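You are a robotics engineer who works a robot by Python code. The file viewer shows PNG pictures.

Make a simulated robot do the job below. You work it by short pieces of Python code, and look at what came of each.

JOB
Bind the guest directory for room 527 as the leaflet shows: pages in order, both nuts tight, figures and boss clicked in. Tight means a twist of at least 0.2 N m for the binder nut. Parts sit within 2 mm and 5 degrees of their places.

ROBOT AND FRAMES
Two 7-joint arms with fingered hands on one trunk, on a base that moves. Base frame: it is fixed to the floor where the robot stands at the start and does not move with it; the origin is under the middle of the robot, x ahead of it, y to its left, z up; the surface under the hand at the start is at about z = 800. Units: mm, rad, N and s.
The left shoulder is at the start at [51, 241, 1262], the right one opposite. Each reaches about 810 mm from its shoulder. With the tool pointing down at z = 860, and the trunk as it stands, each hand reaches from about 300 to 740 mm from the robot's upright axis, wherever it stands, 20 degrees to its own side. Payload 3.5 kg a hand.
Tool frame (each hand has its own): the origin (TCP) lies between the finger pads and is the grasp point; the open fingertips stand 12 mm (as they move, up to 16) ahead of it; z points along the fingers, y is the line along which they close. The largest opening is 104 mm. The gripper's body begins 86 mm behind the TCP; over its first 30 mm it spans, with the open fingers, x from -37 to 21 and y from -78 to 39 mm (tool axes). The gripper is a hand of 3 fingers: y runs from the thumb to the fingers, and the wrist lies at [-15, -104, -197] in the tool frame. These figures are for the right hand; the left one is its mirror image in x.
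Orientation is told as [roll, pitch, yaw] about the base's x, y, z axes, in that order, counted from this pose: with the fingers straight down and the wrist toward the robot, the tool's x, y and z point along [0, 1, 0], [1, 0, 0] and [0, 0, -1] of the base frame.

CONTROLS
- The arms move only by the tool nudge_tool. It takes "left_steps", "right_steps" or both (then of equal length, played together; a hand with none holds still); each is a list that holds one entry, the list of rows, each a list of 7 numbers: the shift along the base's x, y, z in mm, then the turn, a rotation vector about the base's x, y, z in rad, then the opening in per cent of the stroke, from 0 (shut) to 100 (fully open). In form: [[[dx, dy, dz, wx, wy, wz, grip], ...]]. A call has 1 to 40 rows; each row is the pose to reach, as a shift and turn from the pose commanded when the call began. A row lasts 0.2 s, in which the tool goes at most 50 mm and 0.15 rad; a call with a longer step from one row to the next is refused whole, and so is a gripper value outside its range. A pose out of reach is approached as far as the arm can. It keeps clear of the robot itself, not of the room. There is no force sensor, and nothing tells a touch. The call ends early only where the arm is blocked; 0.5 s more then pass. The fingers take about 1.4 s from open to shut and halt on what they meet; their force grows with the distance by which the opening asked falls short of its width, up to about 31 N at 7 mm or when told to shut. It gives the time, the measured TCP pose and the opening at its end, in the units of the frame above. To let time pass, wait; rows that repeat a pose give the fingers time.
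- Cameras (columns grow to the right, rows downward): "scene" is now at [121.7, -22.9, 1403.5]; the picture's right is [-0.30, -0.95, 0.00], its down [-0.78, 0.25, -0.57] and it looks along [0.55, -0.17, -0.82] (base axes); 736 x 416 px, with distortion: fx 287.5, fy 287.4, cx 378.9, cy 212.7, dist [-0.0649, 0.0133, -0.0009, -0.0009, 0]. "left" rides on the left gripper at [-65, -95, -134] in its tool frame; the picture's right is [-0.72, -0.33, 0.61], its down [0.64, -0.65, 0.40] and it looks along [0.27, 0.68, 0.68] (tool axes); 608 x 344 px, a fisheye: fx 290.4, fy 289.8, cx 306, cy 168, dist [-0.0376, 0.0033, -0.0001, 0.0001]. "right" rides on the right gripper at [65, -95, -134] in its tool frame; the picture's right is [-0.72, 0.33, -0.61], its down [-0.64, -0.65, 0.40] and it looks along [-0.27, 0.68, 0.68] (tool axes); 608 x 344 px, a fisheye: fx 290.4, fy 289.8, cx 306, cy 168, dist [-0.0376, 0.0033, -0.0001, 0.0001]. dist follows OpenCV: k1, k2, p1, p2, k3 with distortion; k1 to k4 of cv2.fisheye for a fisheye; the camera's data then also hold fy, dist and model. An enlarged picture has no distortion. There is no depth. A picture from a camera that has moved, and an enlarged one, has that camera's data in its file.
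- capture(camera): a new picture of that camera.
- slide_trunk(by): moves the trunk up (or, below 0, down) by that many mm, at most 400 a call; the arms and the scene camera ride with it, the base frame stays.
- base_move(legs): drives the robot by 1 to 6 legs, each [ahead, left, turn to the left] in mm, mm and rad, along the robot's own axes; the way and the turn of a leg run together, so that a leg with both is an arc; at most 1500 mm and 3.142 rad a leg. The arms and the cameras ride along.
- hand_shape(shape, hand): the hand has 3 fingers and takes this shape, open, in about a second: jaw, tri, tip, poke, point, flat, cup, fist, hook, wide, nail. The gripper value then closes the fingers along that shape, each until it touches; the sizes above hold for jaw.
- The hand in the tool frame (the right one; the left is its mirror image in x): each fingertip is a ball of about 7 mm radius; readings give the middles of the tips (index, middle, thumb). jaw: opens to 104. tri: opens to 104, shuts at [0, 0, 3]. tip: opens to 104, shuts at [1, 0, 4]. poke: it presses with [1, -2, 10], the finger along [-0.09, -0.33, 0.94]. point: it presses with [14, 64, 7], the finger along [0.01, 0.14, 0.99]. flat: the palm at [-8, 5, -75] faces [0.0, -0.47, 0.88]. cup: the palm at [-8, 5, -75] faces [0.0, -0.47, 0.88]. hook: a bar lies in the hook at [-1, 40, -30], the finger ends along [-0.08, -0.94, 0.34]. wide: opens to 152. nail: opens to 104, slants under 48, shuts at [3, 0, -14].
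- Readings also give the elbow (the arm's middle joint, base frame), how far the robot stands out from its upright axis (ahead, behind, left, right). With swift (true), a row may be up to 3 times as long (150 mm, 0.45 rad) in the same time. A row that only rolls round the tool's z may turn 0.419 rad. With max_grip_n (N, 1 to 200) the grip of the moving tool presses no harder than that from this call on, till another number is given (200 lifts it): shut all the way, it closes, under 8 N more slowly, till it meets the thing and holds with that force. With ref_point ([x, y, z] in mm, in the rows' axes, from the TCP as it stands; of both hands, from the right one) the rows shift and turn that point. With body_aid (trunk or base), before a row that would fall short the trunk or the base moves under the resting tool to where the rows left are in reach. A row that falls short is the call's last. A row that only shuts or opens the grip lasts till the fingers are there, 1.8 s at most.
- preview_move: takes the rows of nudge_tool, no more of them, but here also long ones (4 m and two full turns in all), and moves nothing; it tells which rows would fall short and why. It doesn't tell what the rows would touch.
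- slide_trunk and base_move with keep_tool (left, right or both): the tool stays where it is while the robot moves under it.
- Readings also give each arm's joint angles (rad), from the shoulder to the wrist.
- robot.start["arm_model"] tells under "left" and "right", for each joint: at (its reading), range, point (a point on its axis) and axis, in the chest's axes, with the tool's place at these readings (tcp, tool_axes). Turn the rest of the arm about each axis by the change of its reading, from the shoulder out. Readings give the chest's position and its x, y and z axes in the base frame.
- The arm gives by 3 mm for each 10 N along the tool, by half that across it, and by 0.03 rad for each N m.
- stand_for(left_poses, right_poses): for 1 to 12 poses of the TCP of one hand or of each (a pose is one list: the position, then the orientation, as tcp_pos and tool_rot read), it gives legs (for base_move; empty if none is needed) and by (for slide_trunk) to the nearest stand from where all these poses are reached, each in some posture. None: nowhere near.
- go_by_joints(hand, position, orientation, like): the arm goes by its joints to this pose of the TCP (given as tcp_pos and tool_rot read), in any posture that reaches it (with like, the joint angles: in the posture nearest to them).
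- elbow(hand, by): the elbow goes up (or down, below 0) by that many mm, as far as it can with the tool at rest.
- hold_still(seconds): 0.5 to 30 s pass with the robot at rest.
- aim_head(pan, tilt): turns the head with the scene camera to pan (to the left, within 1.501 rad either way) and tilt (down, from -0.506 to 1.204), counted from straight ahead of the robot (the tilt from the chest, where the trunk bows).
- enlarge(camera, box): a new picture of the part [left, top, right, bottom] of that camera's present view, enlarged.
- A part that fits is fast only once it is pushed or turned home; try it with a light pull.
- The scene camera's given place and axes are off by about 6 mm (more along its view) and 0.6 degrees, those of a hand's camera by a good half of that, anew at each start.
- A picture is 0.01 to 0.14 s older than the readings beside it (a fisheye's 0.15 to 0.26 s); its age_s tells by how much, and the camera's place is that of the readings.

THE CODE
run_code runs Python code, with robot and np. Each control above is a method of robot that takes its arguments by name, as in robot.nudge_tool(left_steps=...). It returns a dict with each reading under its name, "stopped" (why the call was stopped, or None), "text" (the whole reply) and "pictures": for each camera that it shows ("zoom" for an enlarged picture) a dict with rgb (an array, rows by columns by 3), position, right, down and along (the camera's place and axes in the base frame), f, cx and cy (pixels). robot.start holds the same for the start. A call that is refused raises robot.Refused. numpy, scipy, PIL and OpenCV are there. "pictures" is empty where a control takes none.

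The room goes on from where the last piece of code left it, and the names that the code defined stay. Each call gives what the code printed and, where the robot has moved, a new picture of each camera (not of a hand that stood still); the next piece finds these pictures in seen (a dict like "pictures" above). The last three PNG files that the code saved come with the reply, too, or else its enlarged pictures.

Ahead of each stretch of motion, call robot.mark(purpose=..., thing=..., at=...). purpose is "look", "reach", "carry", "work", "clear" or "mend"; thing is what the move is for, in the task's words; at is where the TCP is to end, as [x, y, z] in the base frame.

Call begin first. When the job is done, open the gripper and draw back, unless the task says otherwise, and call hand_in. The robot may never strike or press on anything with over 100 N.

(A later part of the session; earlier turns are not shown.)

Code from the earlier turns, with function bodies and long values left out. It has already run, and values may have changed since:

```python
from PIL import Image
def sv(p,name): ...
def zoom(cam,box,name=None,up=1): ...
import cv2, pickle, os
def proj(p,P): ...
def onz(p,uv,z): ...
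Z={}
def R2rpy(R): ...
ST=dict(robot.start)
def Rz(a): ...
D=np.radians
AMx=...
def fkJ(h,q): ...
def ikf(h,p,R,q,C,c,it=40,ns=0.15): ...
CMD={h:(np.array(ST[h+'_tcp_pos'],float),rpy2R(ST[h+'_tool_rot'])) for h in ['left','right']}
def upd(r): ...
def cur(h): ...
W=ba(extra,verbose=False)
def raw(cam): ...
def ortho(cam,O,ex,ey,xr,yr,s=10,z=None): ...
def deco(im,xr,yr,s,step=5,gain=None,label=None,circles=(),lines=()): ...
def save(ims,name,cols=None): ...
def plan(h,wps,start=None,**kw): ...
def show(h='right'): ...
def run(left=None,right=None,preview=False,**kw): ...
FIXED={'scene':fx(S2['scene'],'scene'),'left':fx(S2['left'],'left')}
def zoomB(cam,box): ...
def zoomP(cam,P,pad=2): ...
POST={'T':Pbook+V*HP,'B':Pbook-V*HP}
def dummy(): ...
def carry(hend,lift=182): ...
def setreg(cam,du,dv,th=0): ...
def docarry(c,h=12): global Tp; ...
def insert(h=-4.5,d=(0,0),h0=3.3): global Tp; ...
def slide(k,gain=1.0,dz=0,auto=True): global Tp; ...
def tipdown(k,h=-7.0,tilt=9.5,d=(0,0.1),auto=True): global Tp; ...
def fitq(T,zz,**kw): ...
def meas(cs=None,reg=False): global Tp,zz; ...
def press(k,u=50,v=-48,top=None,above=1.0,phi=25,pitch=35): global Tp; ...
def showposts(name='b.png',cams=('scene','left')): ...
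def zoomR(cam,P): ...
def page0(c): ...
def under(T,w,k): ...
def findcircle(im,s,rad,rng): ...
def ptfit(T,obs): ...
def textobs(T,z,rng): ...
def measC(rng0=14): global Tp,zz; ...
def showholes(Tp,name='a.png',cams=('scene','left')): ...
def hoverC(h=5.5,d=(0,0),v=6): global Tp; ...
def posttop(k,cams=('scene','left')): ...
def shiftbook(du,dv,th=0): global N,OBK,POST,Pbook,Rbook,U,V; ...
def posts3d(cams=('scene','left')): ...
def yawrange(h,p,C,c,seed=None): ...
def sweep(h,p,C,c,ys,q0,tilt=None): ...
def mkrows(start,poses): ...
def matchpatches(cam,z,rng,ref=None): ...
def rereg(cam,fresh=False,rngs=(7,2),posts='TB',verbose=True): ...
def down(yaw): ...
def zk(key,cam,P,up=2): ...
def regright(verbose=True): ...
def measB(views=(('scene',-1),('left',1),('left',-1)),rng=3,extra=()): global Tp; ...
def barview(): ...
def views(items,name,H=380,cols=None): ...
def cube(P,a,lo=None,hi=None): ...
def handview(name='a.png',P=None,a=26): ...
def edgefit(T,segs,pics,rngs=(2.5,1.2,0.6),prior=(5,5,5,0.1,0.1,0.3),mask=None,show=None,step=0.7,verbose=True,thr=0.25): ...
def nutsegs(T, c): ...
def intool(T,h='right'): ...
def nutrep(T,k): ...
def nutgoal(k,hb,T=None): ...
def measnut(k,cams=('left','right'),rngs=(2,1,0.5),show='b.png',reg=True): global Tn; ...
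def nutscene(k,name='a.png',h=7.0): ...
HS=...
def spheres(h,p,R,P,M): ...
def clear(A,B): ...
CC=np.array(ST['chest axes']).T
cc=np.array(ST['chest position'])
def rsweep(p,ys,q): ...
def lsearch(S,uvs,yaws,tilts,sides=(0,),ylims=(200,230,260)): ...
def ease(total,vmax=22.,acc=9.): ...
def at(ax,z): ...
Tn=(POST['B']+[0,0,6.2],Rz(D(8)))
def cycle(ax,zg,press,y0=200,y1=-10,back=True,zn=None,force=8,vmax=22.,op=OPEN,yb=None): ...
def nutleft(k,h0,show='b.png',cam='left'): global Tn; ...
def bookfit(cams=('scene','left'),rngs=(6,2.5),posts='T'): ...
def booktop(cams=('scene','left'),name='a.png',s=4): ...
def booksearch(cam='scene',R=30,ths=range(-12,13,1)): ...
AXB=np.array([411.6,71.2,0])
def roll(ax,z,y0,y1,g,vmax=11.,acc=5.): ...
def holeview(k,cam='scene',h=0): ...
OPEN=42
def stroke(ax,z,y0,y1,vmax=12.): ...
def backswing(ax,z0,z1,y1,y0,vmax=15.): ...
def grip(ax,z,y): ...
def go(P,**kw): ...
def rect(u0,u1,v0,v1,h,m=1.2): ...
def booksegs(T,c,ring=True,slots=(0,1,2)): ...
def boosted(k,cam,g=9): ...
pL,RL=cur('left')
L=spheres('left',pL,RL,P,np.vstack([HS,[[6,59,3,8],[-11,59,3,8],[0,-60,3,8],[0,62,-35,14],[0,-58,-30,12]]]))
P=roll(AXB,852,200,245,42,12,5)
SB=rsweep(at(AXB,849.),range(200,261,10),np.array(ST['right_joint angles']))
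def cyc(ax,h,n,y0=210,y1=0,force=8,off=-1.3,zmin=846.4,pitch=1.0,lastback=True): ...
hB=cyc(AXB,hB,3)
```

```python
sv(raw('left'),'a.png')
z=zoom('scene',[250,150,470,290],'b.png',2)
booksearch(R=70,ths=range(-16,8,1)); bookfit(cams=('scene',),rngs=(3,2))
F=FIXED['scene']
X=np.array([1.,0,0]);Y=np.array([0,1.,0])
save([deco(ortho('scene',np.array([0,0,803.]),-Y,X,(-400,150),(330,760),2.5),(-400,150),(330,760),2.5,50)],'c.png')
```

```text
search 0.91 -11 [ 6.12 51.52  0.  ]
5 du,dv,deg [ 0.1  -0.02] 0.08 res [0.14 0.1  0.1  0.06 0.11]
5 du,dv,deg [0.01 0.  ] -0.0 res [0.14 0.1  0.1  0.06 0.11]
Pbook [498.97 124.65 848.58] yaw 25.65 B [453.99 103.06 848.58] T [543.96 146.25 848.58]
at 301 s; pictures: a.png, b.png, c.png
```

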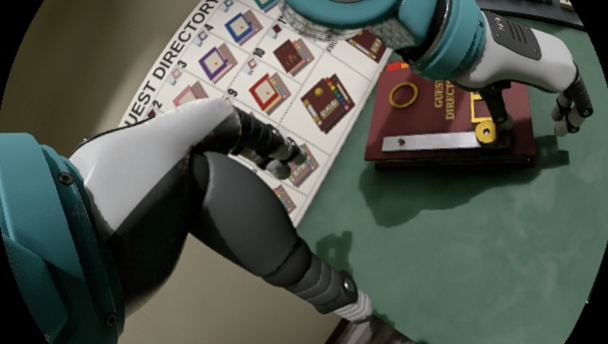

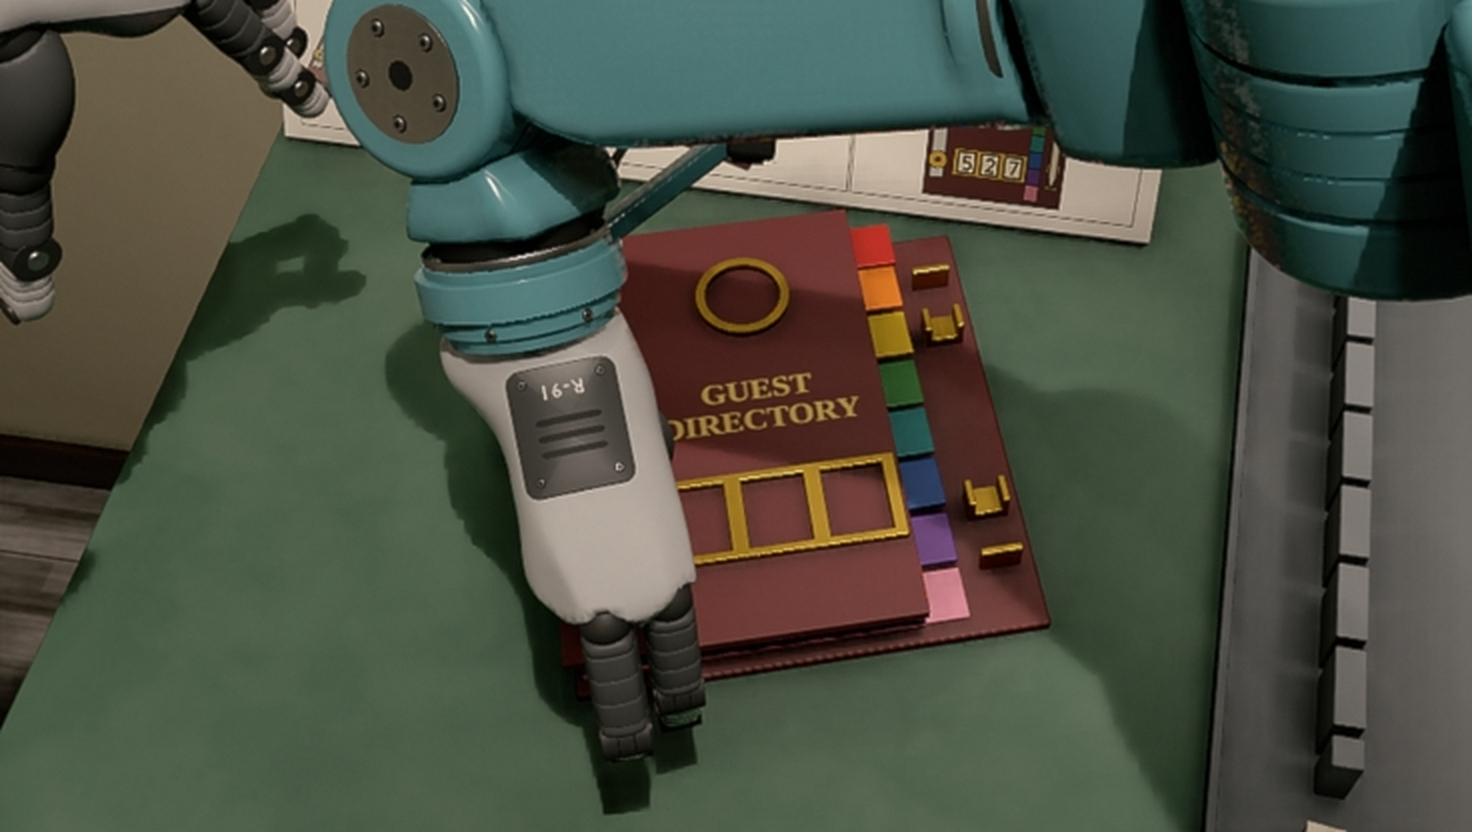

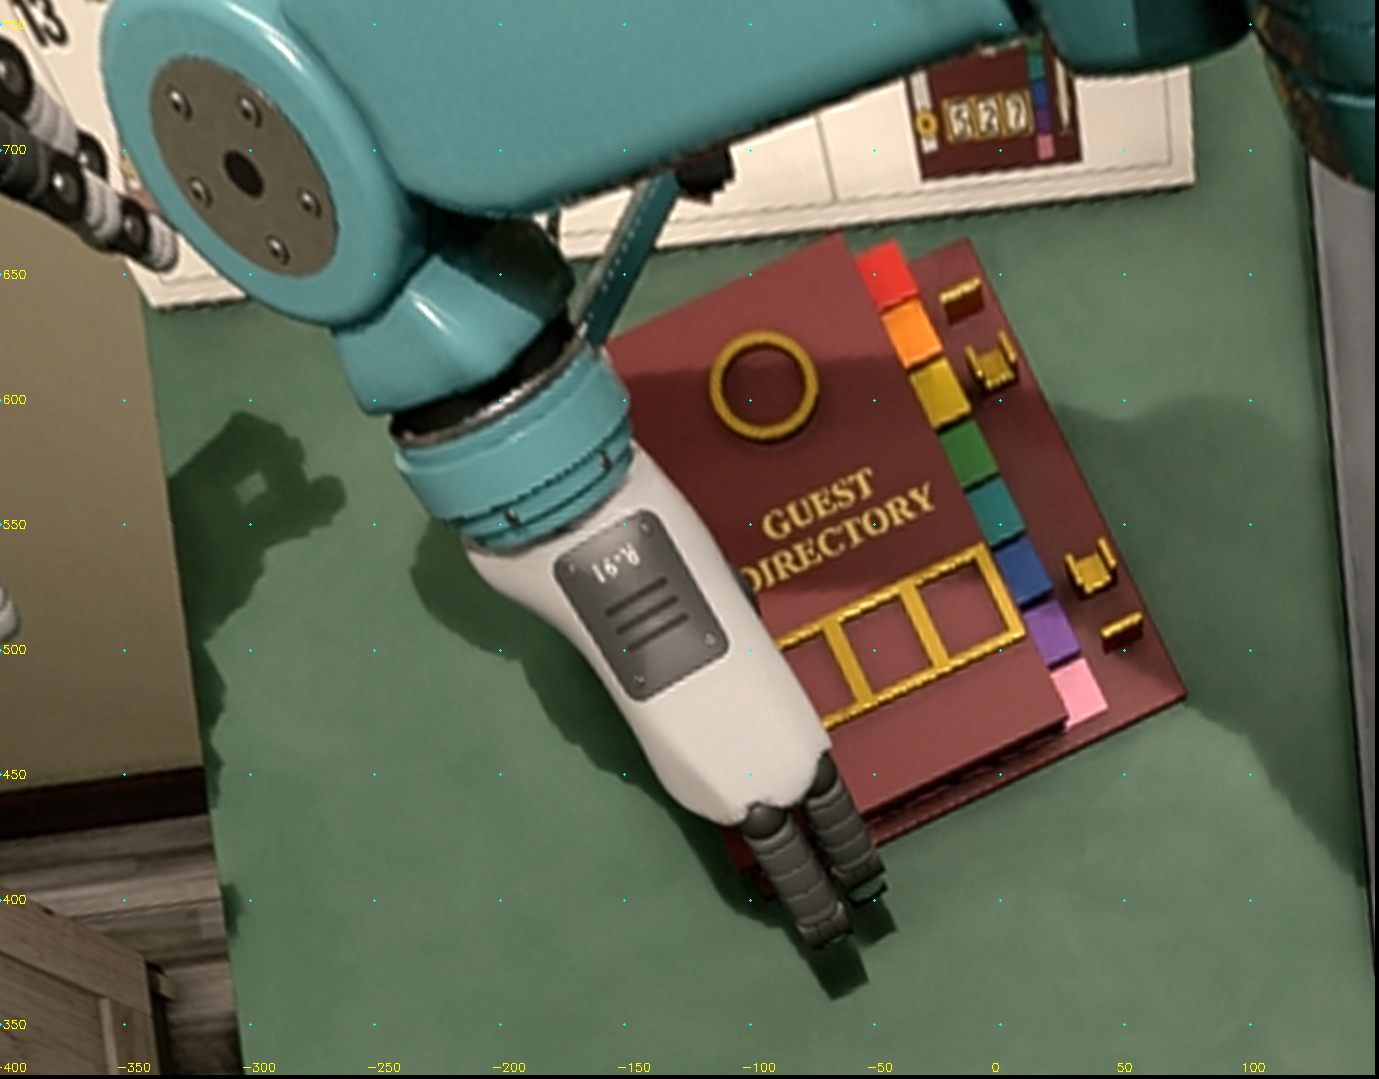

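```python
Tn=(Tn[0],Rz(D(10)))
print(posttop('T',('left',)))
nutleft('B',5,'b.png')
save([boosted('B','left',4)],'a.png')
z=zoomB('scene',[425,55,465,85]); sv(z,'c.png'); Z['lt']=z
print(proj(z,[W['leafTR']]))
a=AMx['right']; print('J7 axis in tool',a['T'].T@a['ax'][6],'pt',a['T'].T@(a['pt'][6]-a['tcp']))
```

```text
[(np.float64(0.88), np.float64(-0.32))]
edgefit n [133] inl 0.92 med 0.037
nut top rel. post top [ 2.48 -0.62  5.24] bottom [ 2.33 -0.3  -3.9 ] lean u,v deg [ 0.99 -2.  ] corner dir 19.0
height if centred 9.04 across [ 0.22 -1.09]
[[427.11 337.39]]
J7 axis in tool [-0.   0.6  0.8] pt [ -15.    -71.42 -153.38]
at 301 s; pictures: b.png, a.png, c.png
```

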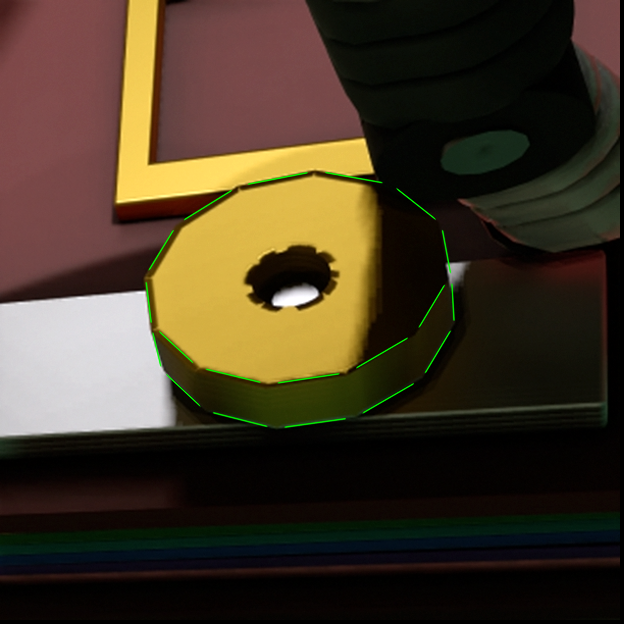

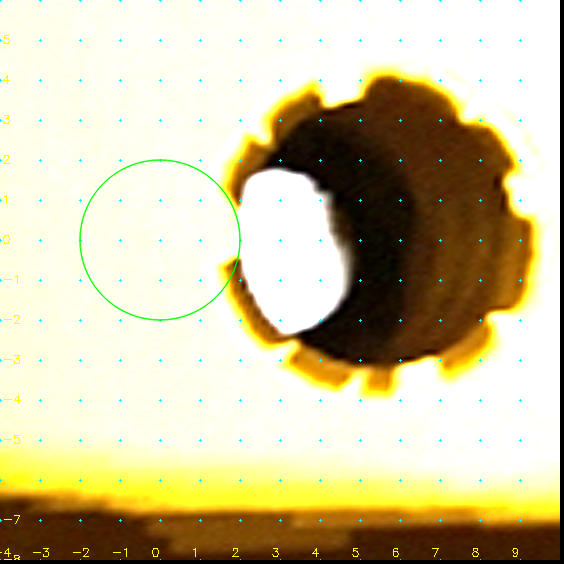

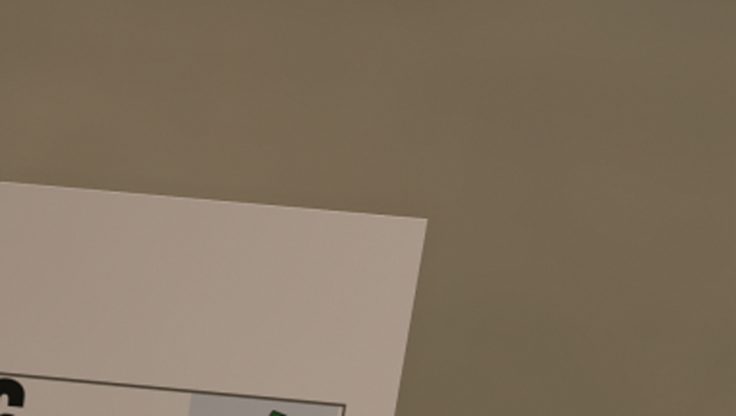

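```python
print('leaflet top right now',onz(Z['lt'],np.array([[427.5,219.]]),1063.9),'was',W['leafTR'])
r=upd(robot.hold_still(seconds=1.0)); show('right')
booksearch(R=20,ths=range(-8,9,1)); bookfit(cams=('scene',),rngs=(3,2))
print(posttop('T',('left',)))
nutleft('B',5,'b.png')
save([boosted('B','left',2)],'a.png')
```

```text
leaflet top right now [[ 830.56  -61.47 1063.9 ]] was [ 792.86  -66.59 1063.89]
right t 301.6 tcp [413.4  69.  851.2] err [ 1.8  -2.2   0.05] mrad [-5.  1. -4.] w 43.5 q [ 1.33  0.02 -1.82  0.91  2.   -1.55 -2.23] elb [463.5, -120.7, 1159.2] chestz 1263.9 stop None
search 0.9 0 [-1.  -0.5  0. ]
5 du,dv,deg [0.04 0.55] -0.38 res [0.12 0.12 0.1  0.05 0.11]
5 du,dv,deg [-0.    0.01] -0.0 res [0.15 0.1  0.1  0.05 0.11]
Pbook [498.61 125.55 848.58] yaw 25.27 B [453.48 104.25 848.58] T [543.73 146.84 848.58]
[(np.float64(-0.22), np.float64(-0.52))]
edgefit n [133] inl 0.92 med 0.036
nut top rel. post top [ 0.26 -0.69  4.88] bottom [ 0.1  -0.31 -4.26] lean u,v deg [ 1.02 -2.36] corner dir 18.0
height if centred 5.07 across [ 0.15 -0.71]
at 302 s; pictures: scene, b.png, a.png
```

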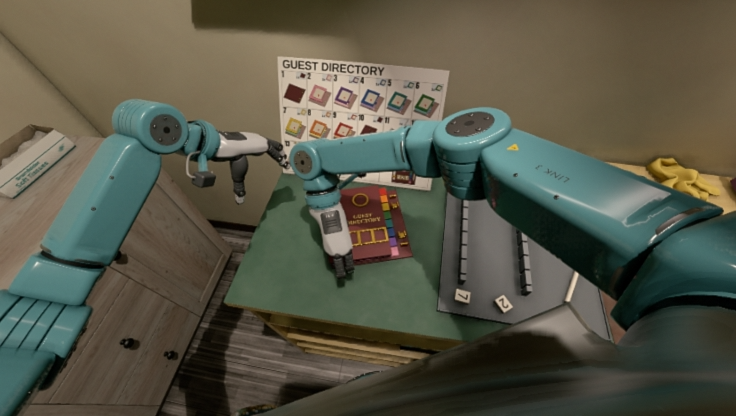

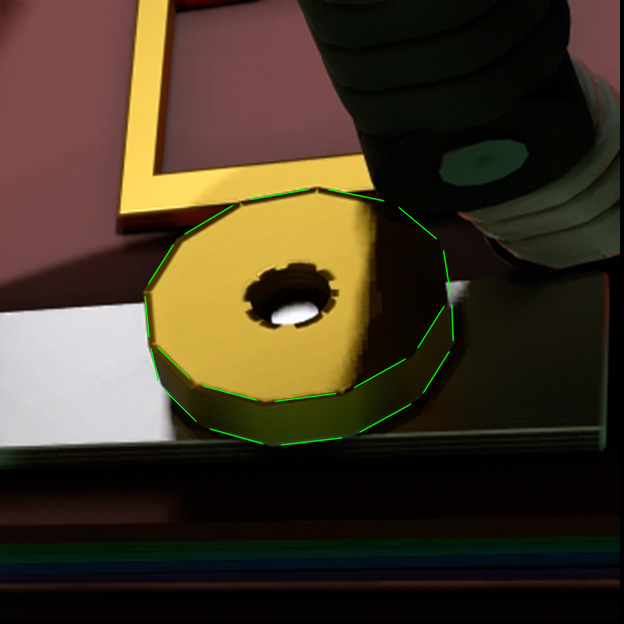

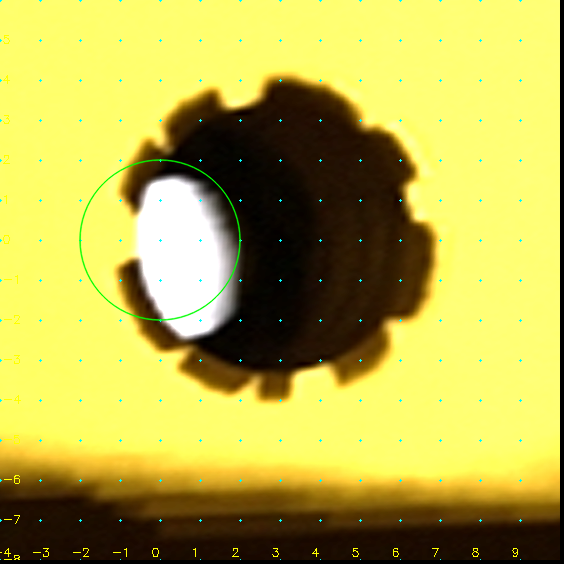

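```python
OFFC=np.array([-2.2,1.8,0])
AXB=POST['B']+OFFC; pa,Ra=CMD['right']; zg=848.6+5.0-1.3
robot.mark(purpose='mend',thing='first binder nut',at=[float(x) for x in at(AXB,zg)])
rows=plan('right',[dict(p=pa+[-2,-2,28],R=Ra,g=42,r=10,v=14),dict(p=at(AXB,zg+26),R=down(170),r=12,v=25),dict(p=at(AXB,zg),R=down(170),v=10)],vend=3,wmax=0.12); rows.append(rows[-1])
print(np.round(np.array(rows)[:,[0,1,2,5]],2))
r=run(right=rows)
z=zoomR('right',cube(cur('right')[0],19,-10,5)); 
def nutintool(show=None):
    p,R=cur('right'); z=zoomR('right',cube(p,22,-12,5)); best=None
    O=p+[0,0,1.5]; X_=np.array([1.,0,0]);Y_=np.array([0,1.,0]); x,y=findcircle(ortho('right',O,X_,Y_,(-24,24),(-24,24),10,z),10,12.6,9)
    T=edgefit((O+[x,y,0],Rz(np.arctan2(Tn[1][1,0],Tn[1][0,0]))),nutsegs,[z],rngs=(1.2,0.6),prior=(4,4,1.5,0.02,0.02,0.5),show=show); intool(T); return T
nutintool('b.png'); bookfit(cams=('scene',),rngs=(3,))
```

```text
[[-0.62 -0.62  8.7   0.  ]
 [-1.48 -1.49 22.07 -0.  ]
 [ 1.38  0.99 27.93 -0.06]
 [ 5.37  4.52 27.85 -0.12]
 [ 9.36  8.04 27.77 -0.19]
 [13.35 11.57 27.69 -0.26]
 [17.34 15.1  27.61 -0.32]
 [21.34 18.63 27.52 -0.39]
 [25.33 22.16 27.44 -0.46]
 [29.32 25.69 27.36 -0.52]
 [33.31 29.21 27.28 -0.59]
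 [37.3  32.74 27.2  -0.66]
 [39.64 34.81 18.35 -0.7 ]
 [39.68 34.85  8.68 -0.7 ]
 [39.68 34.85  1.15 -0.7 ]
 [39.68 34.85  1.15 -0.7 ]]
right t 305.0 tcp [451.1 106.3 852.9] err [-0.18  0.25  0.6 ] mrad [-3.  4.  6.] w 42.7 q [ 1.3   0.13 -1.7   0.84  2.08 -1.3  -1.81] elb [478.2, -147.5, 1152.2] chestz 1262.7 stop None
edgefit n [144] inl 0.85 med 0.031
in tool [ 0.08 -2.86  0.47] tilt(deg) about tool x,y [-0.14 -0.25] corner dir 17.9
6 du,dv,deg [0.54 0.69] 0.02 res [0.2  0.18 0.23 0.17 0.19 0.26]
Pbook [499.46 125.35 848.58] yaw 25.29 B [454.35 104.04 848.58] T [544.58 146.67 848.58]
at 305 s; pictures: scene, right, b.png
```

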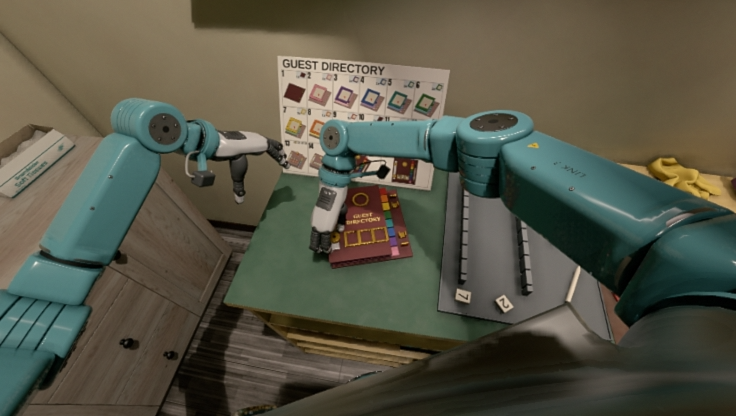

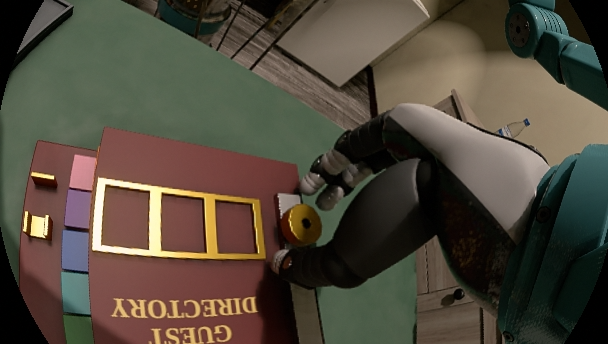

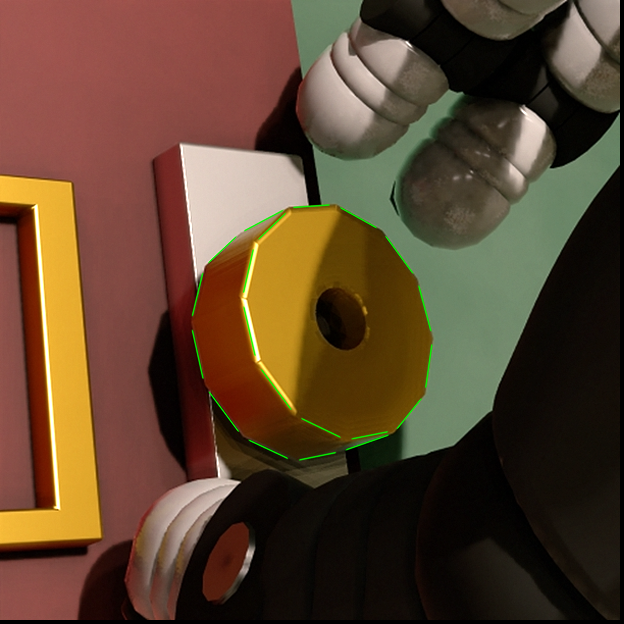

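```python
pa,Ra=CMD['right']; p1=pa+Ra@[2.0,-1.3,0]; p2=np.array([413.,80.,zg]); 
ss=ease(1.0,0.085,0.03); P=[(p1,Ra,36),(p1,Ra,0)]
angs=ease(140,8.,4.)
for i,a in enumerate(angs):
    s=ss[min(i,len(ss)-1)]; P.append((p1+(p2-p1)*s,down(170-a),0))
P+=[P[-1]]; print(len(P))
robot.mark(purpose='mend',thing='guest directory, by its first nut',at=[float(x) for x in p2])
r=go(P,max_grip_n=10); print(ST['right_fingertips'],ST["right joints allow a turn about the tool's z of"])
sv(raw('left'),'a.png')
```

```text
22
right t 311.1 tcp [412.   80.7 854. ] err [-1.   0.7  1.7] mrad [ 6. -4.  1.] w 5.8 q [ 0.95  0.34 -1.57  1.89  0.21 -1.6   1.63] elb [468.6, -229.4, 1073.3] chestz 1264.6 stop None
[[6.3, 7.3, 2.3], [-11.3, 3.3, 2.3], [1.4, -2.7, 0.2]] [1.571, -1.396]
at 311 s; pictures: scene, right, a.png
```

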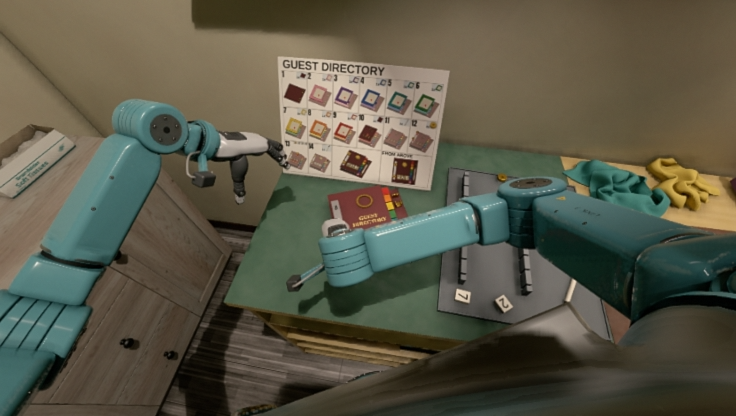

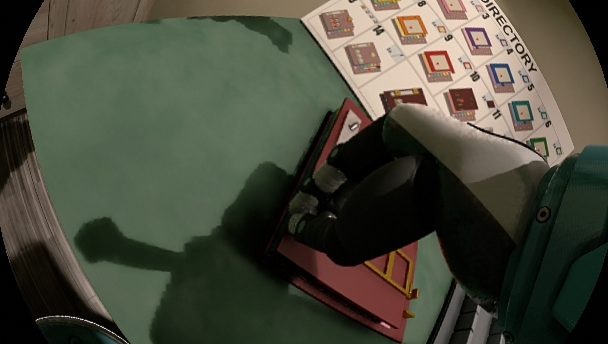

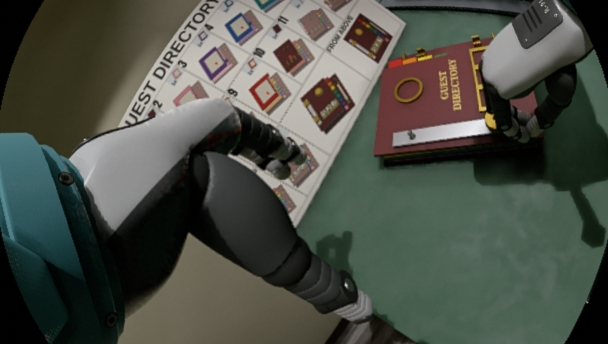

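```python
pt_=cur('right')[0]
z=zoomP('left',cube(pt_+[8,5,0],32,-20,10)); Image.fromarray(deco(cv2.resize(z['rgb'],None,fx=1.6,fy=1.6,interpolation=cv2.INTER_CUBIC),(0,1),(0,1),1,5,gain=2.0)).save('a.png')
handview('b.png',a=35)
booksearch(cam='left',R=45,ths=range(-2,18,1)); bookfit(cams=('left',),rngs=(3,2)); print(posttop('T'))
```

```text
search 0.69 5 [ 14.25 -11.08   0.  ]
4 du,dv,deg [ 0.08 -0.15] 0.11 res [0.07 0.06 0.02 0.07]
4 du,dv,deg [0.   0.05] -0.01 res [0.08 0.04 0.02 0.15]
Pbook [495.49 107.62 848.58] yaw 30.38 B [452.45  82.38 848.58] T [538.54 132.86 848.58]
[(np.float64(0.02), np.float64(-1.38)), (np.float64(-0.32), np.float64(-0.72))]
at 311 s; pictures: a.png, b.png
```

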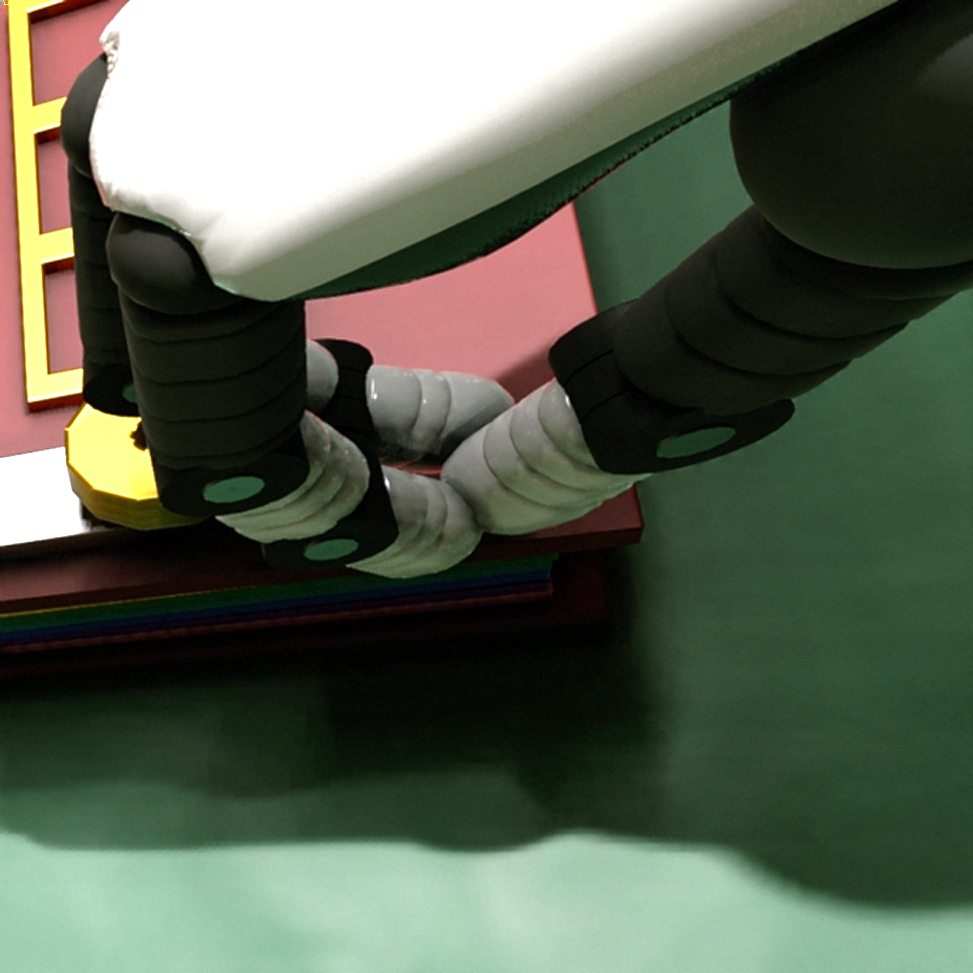

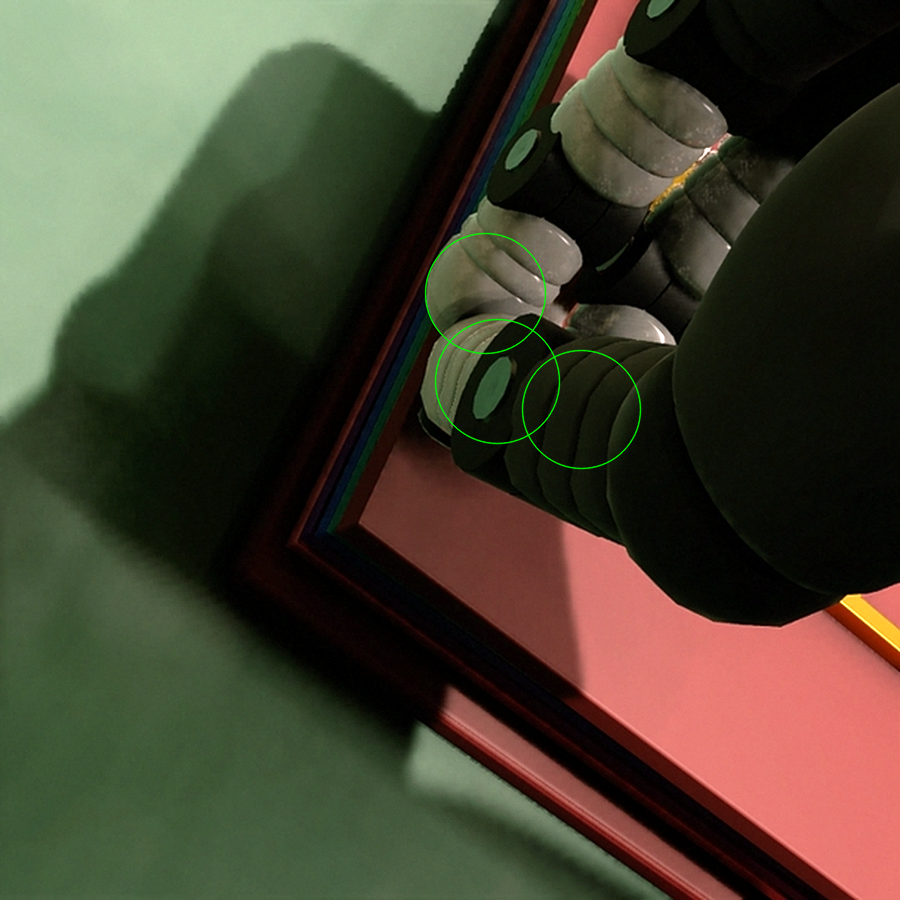

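```python
def simroll(q0,p,ys,tau=0.125,sub=10):
    q=np.array(q0,float); Q=[]
    yy=np.interp(np.arange(0,len(ys)-1+1e-6,0.5),np.arange(len(ys)),ys)
    for y in yy:
        q,e,m,P=ikf('right',p,down(y),q,CC,cc,it=6,ns=0.0); Q.append(q)
    Q=np.array(Q+[Q[-1]]*8); t=np.arange(0,len(Q)-1,1/sub); Qi=np.stack([np.interp(t,np.arange(len(Q)),Q[:,j]) for j in range(7)],1)
    a=Qi[0].copy();b=a.copy(); dev=[]; k=0.1/sub/tau
    for x in Qi:
        a+=(x-a)*k; b+=(a-b)*k; pos,Rt,J,P=fkJ('right',b); dev.append(np.linalg.norm((CC@pos+cc-p)))
    return max(dev),np.abs(np.diff(Q,axis=0)).max(0)*10,Q[-1],CC@P[3]+cc,np.abs(Q[:,5]).min()
pB=np.array([412,80,850.])
for nm,q0,y0 in (('t218',[1.15,0.08,-1.33,0.98,1.63,-1.72,-2.0],200),('t251',[1.22,0.1,-1.57,0.98,1.81,-1.58,-2.04],200),('t300',[1.33,0.02,-1.82,0.91,2.0,-1.55,-2.23],200),('low',[1.0,0.0,-0.95,0.98,1.3,-1.85,-2.0],200)):
    q,e,m,P=ikf('right',pB,down(y0),np.array(q0),CC,cc,it=12,ns=0)
    for vm,y1 in ((22,-10),(13,0),(12,20),(8,20)):
        d,v,qe,el,q6=simroll(q,pB,np.r_[y0,y0+ease(y1-y0,vm,5)]); print(nm,round(P[3][2]),vm,y1,'dev',round(d,1),'vmax',v.round(1),'qend',qe.round(2),'elb',el.round(0),'min|q6|',round(q6,2))
```

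```text
t218 1113 22 -10 dev 8.5 vmax [0.7 0.7 0.3 1.  2.1 1.2 2.8] qend [ 0.42 -0.09 -0.93  1.62 -0.46 -1.94  1.53] elb [ 307. -190.  987.] min|q6| 0.95
t218 1113 13 0 dev 3.1 vmax [0.4 0.4 0.2 0.6 1.2 0.6 1.6] qend [ 0.41 -0.03 -0.95  1.7  -0.42 -1.86  1.4 ] elb [ 313. -207.  982.] min|q6| 0.96
t218 1113 12 20 dev 2.8 vmax [0.4 0.4 0.2 0.6 1.1 0.6 1.5] qend [ 0.42  0.11 -0.99  1.83 -0.27 -1.7   1.18] elb [ 339. -241.  982.] min|q6| 0.96
t218 1113 8 20 dev 1.3 vmax [0.2 0.3 0.1 0.4 0.7 0.4 1. ] qend [ 0.41  0.11 -0.98  1.83 -0.28 -1.7   1.17] elb [ 337. -241.  981.] min|q6| 0.97
t251 1134 22 -10 dev 11.1 vmax [0.8 0.7 0.6 1.  2.6 1.5 3.7] qend [ 0.63  0.03 -1.17  1.62 -0.13 -2.01  1.79] elb [ 365. -188. 1009.] min|q6| 0.72
t251 1134 13 0 dev 4.3 vmax [0.4 0.4 0.3 0.6 1.5 0.8 2. ] qend [ 0.62  0.09 -1.19  1.7  -0.13 -1.93  1.66] elb [ 374. -204. 1007.] min|q6| 0.73
t251 1134 12 20 dev 3.9 vmax [0.4 0.4 0.3 0.6 1.4 0.8 1.9] qend [ 0.65  0.23 -1.25  1.83 -0.04 -1.74  1.46] elb [ 402. -235. 1014.] min|q6| 0.73
t251 1134 8 20 dev 1.9 vmax [0.3 0.3 0.2 0.4 0.9 0.5 1.2] qend [ 0.64  0.22 -1.24  1.83 -0.05 -1.74  1.45] elb [ 399. -236. 1012.] min|q6| 0.74
t300 1156 22 -10 dev 15.6 vmax [1.3 0.7 1.5 1.  4.6 1.8 5.7] qend [ 0.83  0.09 -1.39  1.62  0.17 -2.01  2.04] elb [ 410. -177. 1042.] min|q6| 0.38
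t300 1156 13 0 dev 7.1 vmax [0.7 0.4 0.9 0.6 2.6 1.  3.5] qend [ 0.84  0.15 -1.44  1.7   0.17 -1.93  1.93] elb [ 423. -190. 1046.] min|q6| 0.38
t300 1156 12 20 dev 6.5 vmax [0.7 0.4 0.8 0.6 2.6 0.9 3.2] qend [ 0.9   0.27 -1.52  1.83  0.19 -1.72  1.73] elb [ 450. -217. 1059.] min|q6| 0.38
t300 1156 8 20 dev 3.6 vmax [0.5 0.3 0.5 0.4 1.7 0.6 2.1] qend [ 0.89  0.27 -1.51  1.83  0.18 -1.72  1.71] elb [ 448. -218. 1057.] min|q6| 0.39
low 1085 22 -10 dev 6.2 vmax [0.7 0.8 0.4 1.  1.9 0.8 2. ] qend [ 0.13 -0.4  -0.57  1.62 -0.94 -1.65  1.18] elb [ 197. -168.  992.] min|q6| 1.27
low 1085 13 0 dev 2.1 vmax [0.4 0.4 0.3 0.6 1.1 0.4 1.1] qend [ 0.1  -0.34 -0.59  1.7  -0.86 -1.58  1.03] elb [ 199. -185.  984.] min|q6| 1.28
low 1085 12 20 dev 1.9 vmax [0.4 0.4 0.3 0.6 1.  0.4 1. ] qend [ 0.09 -0.2  -0.62  1.83 -0.63 -1.48  0.75] elb [ 217. -219.  971.] min|q6| 1.28
low 1085 8 20 dev 0.9 vmax [0.2 0.3 0.2 0.4 0.7 0.3 0.7] qend [ 0.09 -0.21 -0.61  1.83 -0.63 -1.48  0.74] elb [ 216. -219.  971.] min|q6| 1.28
at 311 s; pictures: none, as the robot has not moved
```

```python
AXB=POST['B']+OFFC+[0.5,-0.5,0]; pa,Ra=CMD['right']
Rg=down(20); pg=at(AXB,zg)+Rg@[1.5,0,0]
robot.mark(purpose='mend',thing='first binder nut',at=[float(x) for x in pg])
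rows=plan('right',[dict(p=pa+[-3,0,26],R=Ra,g=0,r=10,v=14),dict(p=pg+[0,0,24],R=Rg,g=44,v=16)],vend=3); 
r=run(right=rows,max_grip_n=15)
r=upd(robot.elbow(hand='right',by=-88)); show('right'); print(ST["right joints allow a turn about the tool's z of"])
bookfit(cams=('left',),rngs=(3,2)); 
nutleft('B',4.8,'b.png')
p,R=cur('right'); z=zoomR('right',cube(Tn[0],22,-12,5)); T=edgefit(Tn,nutsegs,[z],rngs=(4,2,1,0.6),prior=(5,5,3,0.02,0.02,0.1),show='a.png'); intool(T)
```

```text
right t 312.8 tcp [450.7  83.8 877. ] err [ 0.46 -1.29  0.7 ] mrad [-2. -2. -1.] w 40.8 q [ 0.99  0.32 -1.48  1.83  0.29 -1.69  1.67] elb [472.5, -223.6, 1082.9] chestz 1264.3 stop None
right t 314.0 tcp [450.2  83.9 876.2] err [-0.04 -1.19 -0.1 ] mrad [-1.  4.  2.] w 44.2 q [ 0.54  0.16 -0.97  1.83 -0.14 -1.73  1.17] elb [379.0, -234.0, 999.7] chestz 1264.6 stop None
[1.571, -1.396]
4 du,dv,deg [-0.02 -0.29] 0.02 res [0.07 0.13 0.1  0.21]
4 du,dv,deg [ 0.01 -0.01] 0.0 res [0.06 0.13 0.1  0.19]
Pbook [495.24 107.47 848.58] yaw 30.41 B [452.2   82.22 848.58] T [538.28 132.73 848.58]
edgefit n [137] inl 0.97 med 0.045
nut top rel. post top [ 0.61 -0.52  3.97] bottom [ 0.48 -0.48 -5.18] lean u,v deg [ 0.8  -0.27] corner dir 13.3
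height if centred 4.86 across [ 0.02 -0.54]
edgefit n [143] inl 0.87 med 0.065
in tool [-0.21  0.49 22.7 ] tilt(deg) about tool x,y [0.03 0.61] corner dir 14.4
at 314 s; pictures: scene, right, b.png, a.png
```

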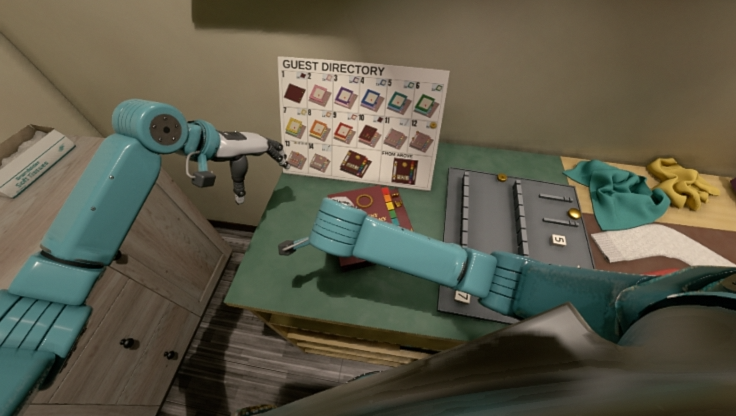

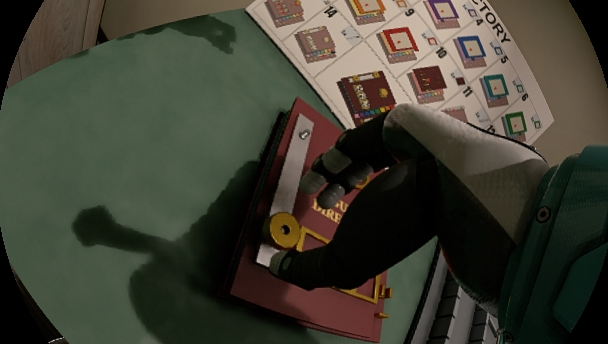

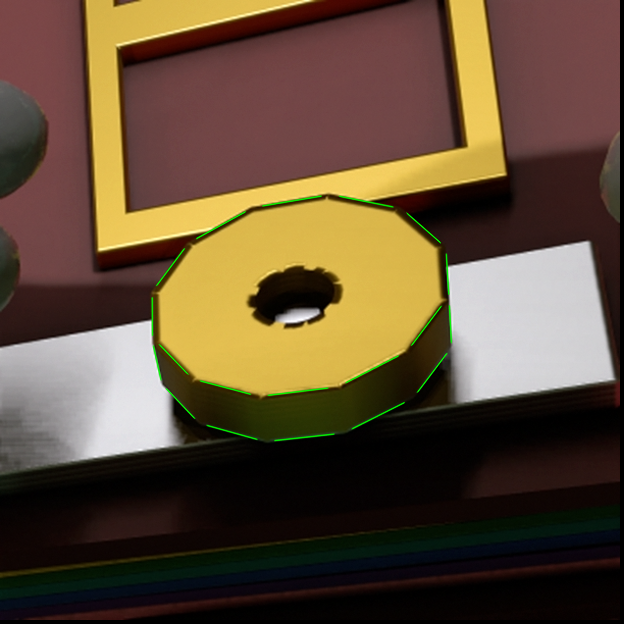

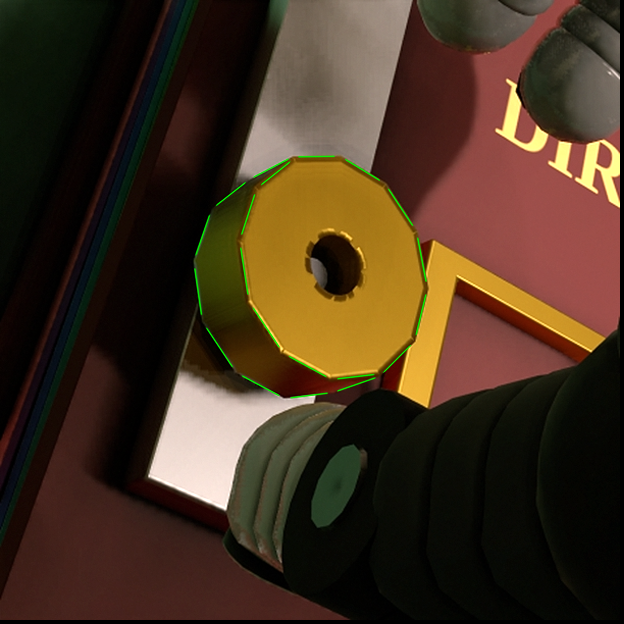

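```python
OFFC=np.array([-1.0,2.5,0]); CEN=np.array([-3.0,-0.5,0])
def tp(ax,z,y,g): R=down(y); return (at(ax,z)-R@CEN,R,g)
AXB=POST['B']+OFFC; zg=848.6+4.8-1.5
pa,Ra=CMD['right']; g1=tp(AXB,zg,20,40); print((g1[0]-pa)@Ra)
A2=np.array([414.,86.,0])
P=[(pa+(g1[0]-pa)*s,Ra,40) for s in (0.25,0.6,0.9,1.0)]+[g1,tp(AXB,zg,20,0)]
robot.mark(purpose='mend',thing='guest directory, by its first nut',at=[float(x) for x in tp(A2,zg,20,0)[0]])
r=go(P,max_grip_n=16); print(ST['right_fingertips'])
if 18<ST['right_grip_width']<24:
    P=[tp(AXB+(A2-AXB)*s,zg,20,0) for s in ease(1.0,0.14,0.04)]; P+=[P[-1]]
    r=go(P); print(ST['right_fingertips'])
handview('a.png')
booksearch(cam='left',R=45,ths=range(-2,18,1)); bookfit(cams=('left',),rngs=(3,2)); print(posttop('T'))
```

```text
[ 2.32  1.28 24.4 ]
right t 315.8 tcp [452.4  87.3 851.9] err [ 1.75 -0.41  0.  ] mrad [ 3. -4. -3.] w 28.9 q [ 0.52  0.16 -0.99  1.76 -0.16 -1.65  1.2 ] elb [371.5, -236.1, 994.7] chestz 1264.6 stop None
[[6.3, 20.0, 4.1], [-11.1, 18.8, 4.9], [0.2, -25.9, 3.1]]
search 0.23 0 [-0.5 -0.5  0. ]
2 du,dv,deg [-0.21  0.19] -0.09 res [0.03 0.13]
2 du,dv,deg [ 0.05 -0.05] 0.04 res [0.03 0.12]
Pbook [494.6  107.87 848.58] yaw 30.36 B [451.54  82.65 848.58] T [537.65 133.09 848.58]
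[(np.float64(0.68), np.float64(-2.22)), (np.float64(-0.38), np.float64(-0.78))]
at 317 s; pictures: scene, right, a.png
```

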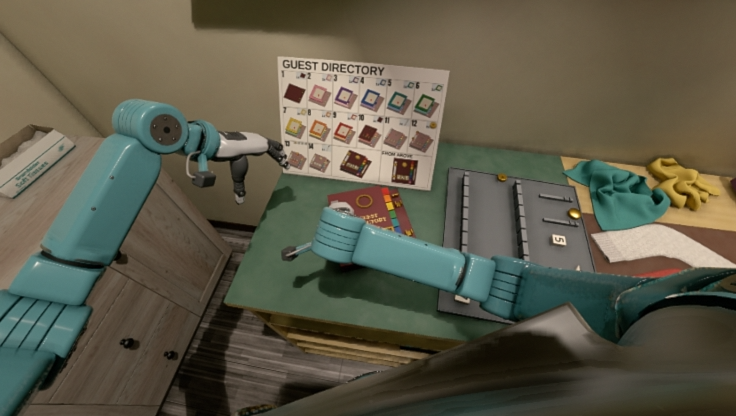

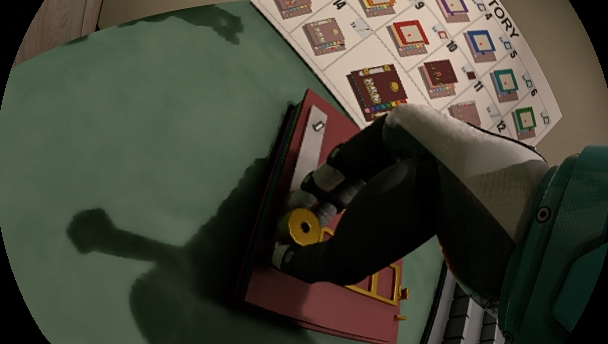

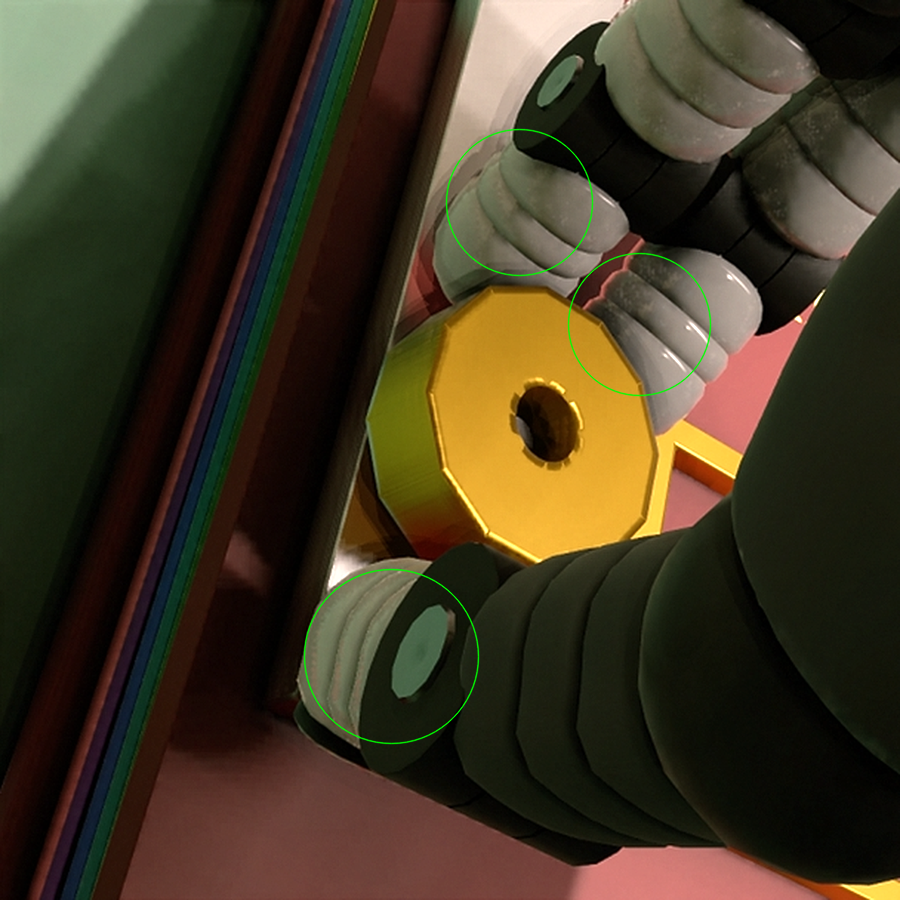

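```python
r=upd(robot.hold_still(seconds=0.5)); show('right'); print(ST['right_fingertips'])
if 18<ST['right_grip_width']<24:
    P=[tp(AXB+(A2-AXB)*s,zg,20,0) for s in ease(1.0,0.14,0.04)]; P+=[P[-1]]*2
    r=go(P); print(ST['right_fingertips'])
handview('a.png')
booksearch(cam='left',R=45,ths=range(-2,18,1)); bookfit(cams=('left',),rngs=(3,2)); print(posttop('T'))
```

```text
right t 317.1 tcp [454.1  87.9 853.1] err [3.45 0.19 1.2 ] mrad [ 1. -5. -3.] w 16.1 q [ 0.52  0.16 -0.99  1.76 -0.16 -1.65  1.2 ] elb [371.5, -236.1, 994.7] chestz 1265.4 stop None
[[5.8, 11.1, 4.1], [-11.9, 11.7, 4.5], [0.6, -19.0, 2.3]]
search 0.23 0 [-0. -0.  0.]
2 du,dv,deg [-0.1   0.02] 0.01 res [0.02 0.09]
2 du,dv,deg [-0.03  0.05] -0.03 res [0.02 0.09]
Pbook [494.59 108.01 848.58] yaw 30.33 B [451.52  82.81 848.58] T [537.66 133.22 848.58]
[(np.float64(-2.02), np.float64(-0.18)), (np.float64(-0.28), np.float64(-0.78))]
at 317 s; pictures: scene, a.png
```

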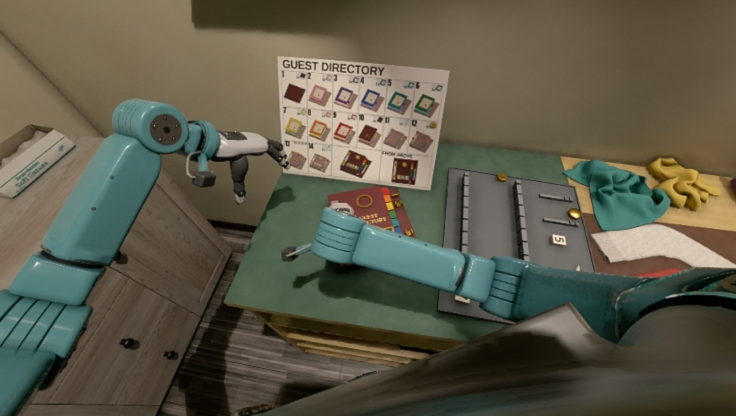

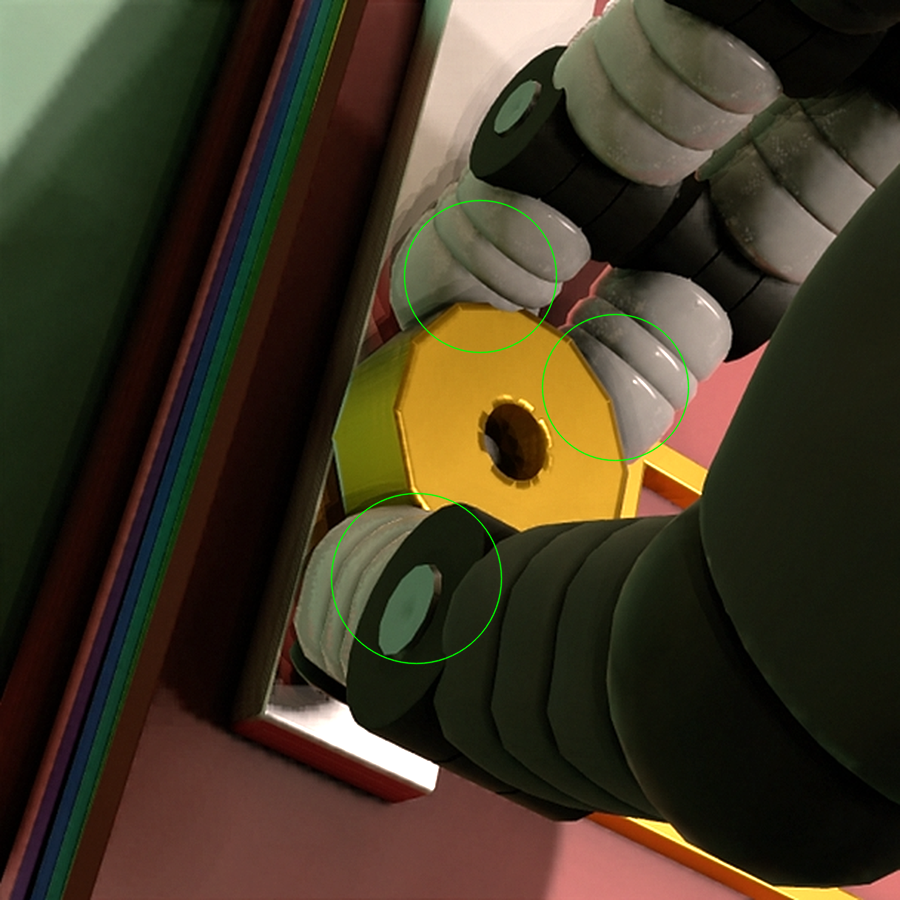

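```python
P=[tp(AXB+(A2-AXB)*s,zg,20,0) for s in ease(1.0,0.14,0.04)]; P+=[P[-1]]*2
r=go(P); print(ST['right_fingertips'])
def tipcircle(h='right'):
    t=np.array(ST[h+'_fingertips'])[:,:2]; c=np.linalg.solve(2*(t[1:]-t[0]),(t[1:]**2).sum(1)-(t[0]**2).sum()); return c,np.linalg.norm(t[0]-c)
print(tipcircle())
handview('a.png')
booksearch(cam='left',R=45,ths=range(-2,18,1)); bookfit(cams=('left',),rngs=(3,2)); print(posttop('T'))
sv(raw('left'),'b.png')
```

```text
right t 319.6 tcp [418.7  88.9 853. ] err [ 5.26 -0.09  1.1 ] mrad [-0. -8. -5.] w 15.2 q [ 0.48  0.12 -1.03  1.8  -0.23 -1.71  1.23] elb [351.8, -235.4, 987.8] chestz 1265.4 stop None
[[7.4, 10.9, 4.3], [-12.1, 13.4, 5.1], [-0.9, -19.3, 1.9]]
(array([-4.18, -2.16]), np.float64(17.45492826407225))
search 0.33 4 [-20.67 -29.54   0.  ]
3 du,dv,deg [-0.12  0.26] 0.09 res [0.1  0.27 0.19]
3 du,dv,deg [-0.05  0.05] -0.03 res [0.11 0.29 0.18]
Pbook [458.82 111.25 848.58] yaw 34.39 B [417.64  83.07 848.58] T [499.99 139.43 848.58]
[(np.float64(0.22), np.float64(0.08)), (np.float64(-0.32), np.float64(-0.92))]
at 320 s; pictures: scene, right, a.png, b.png
```

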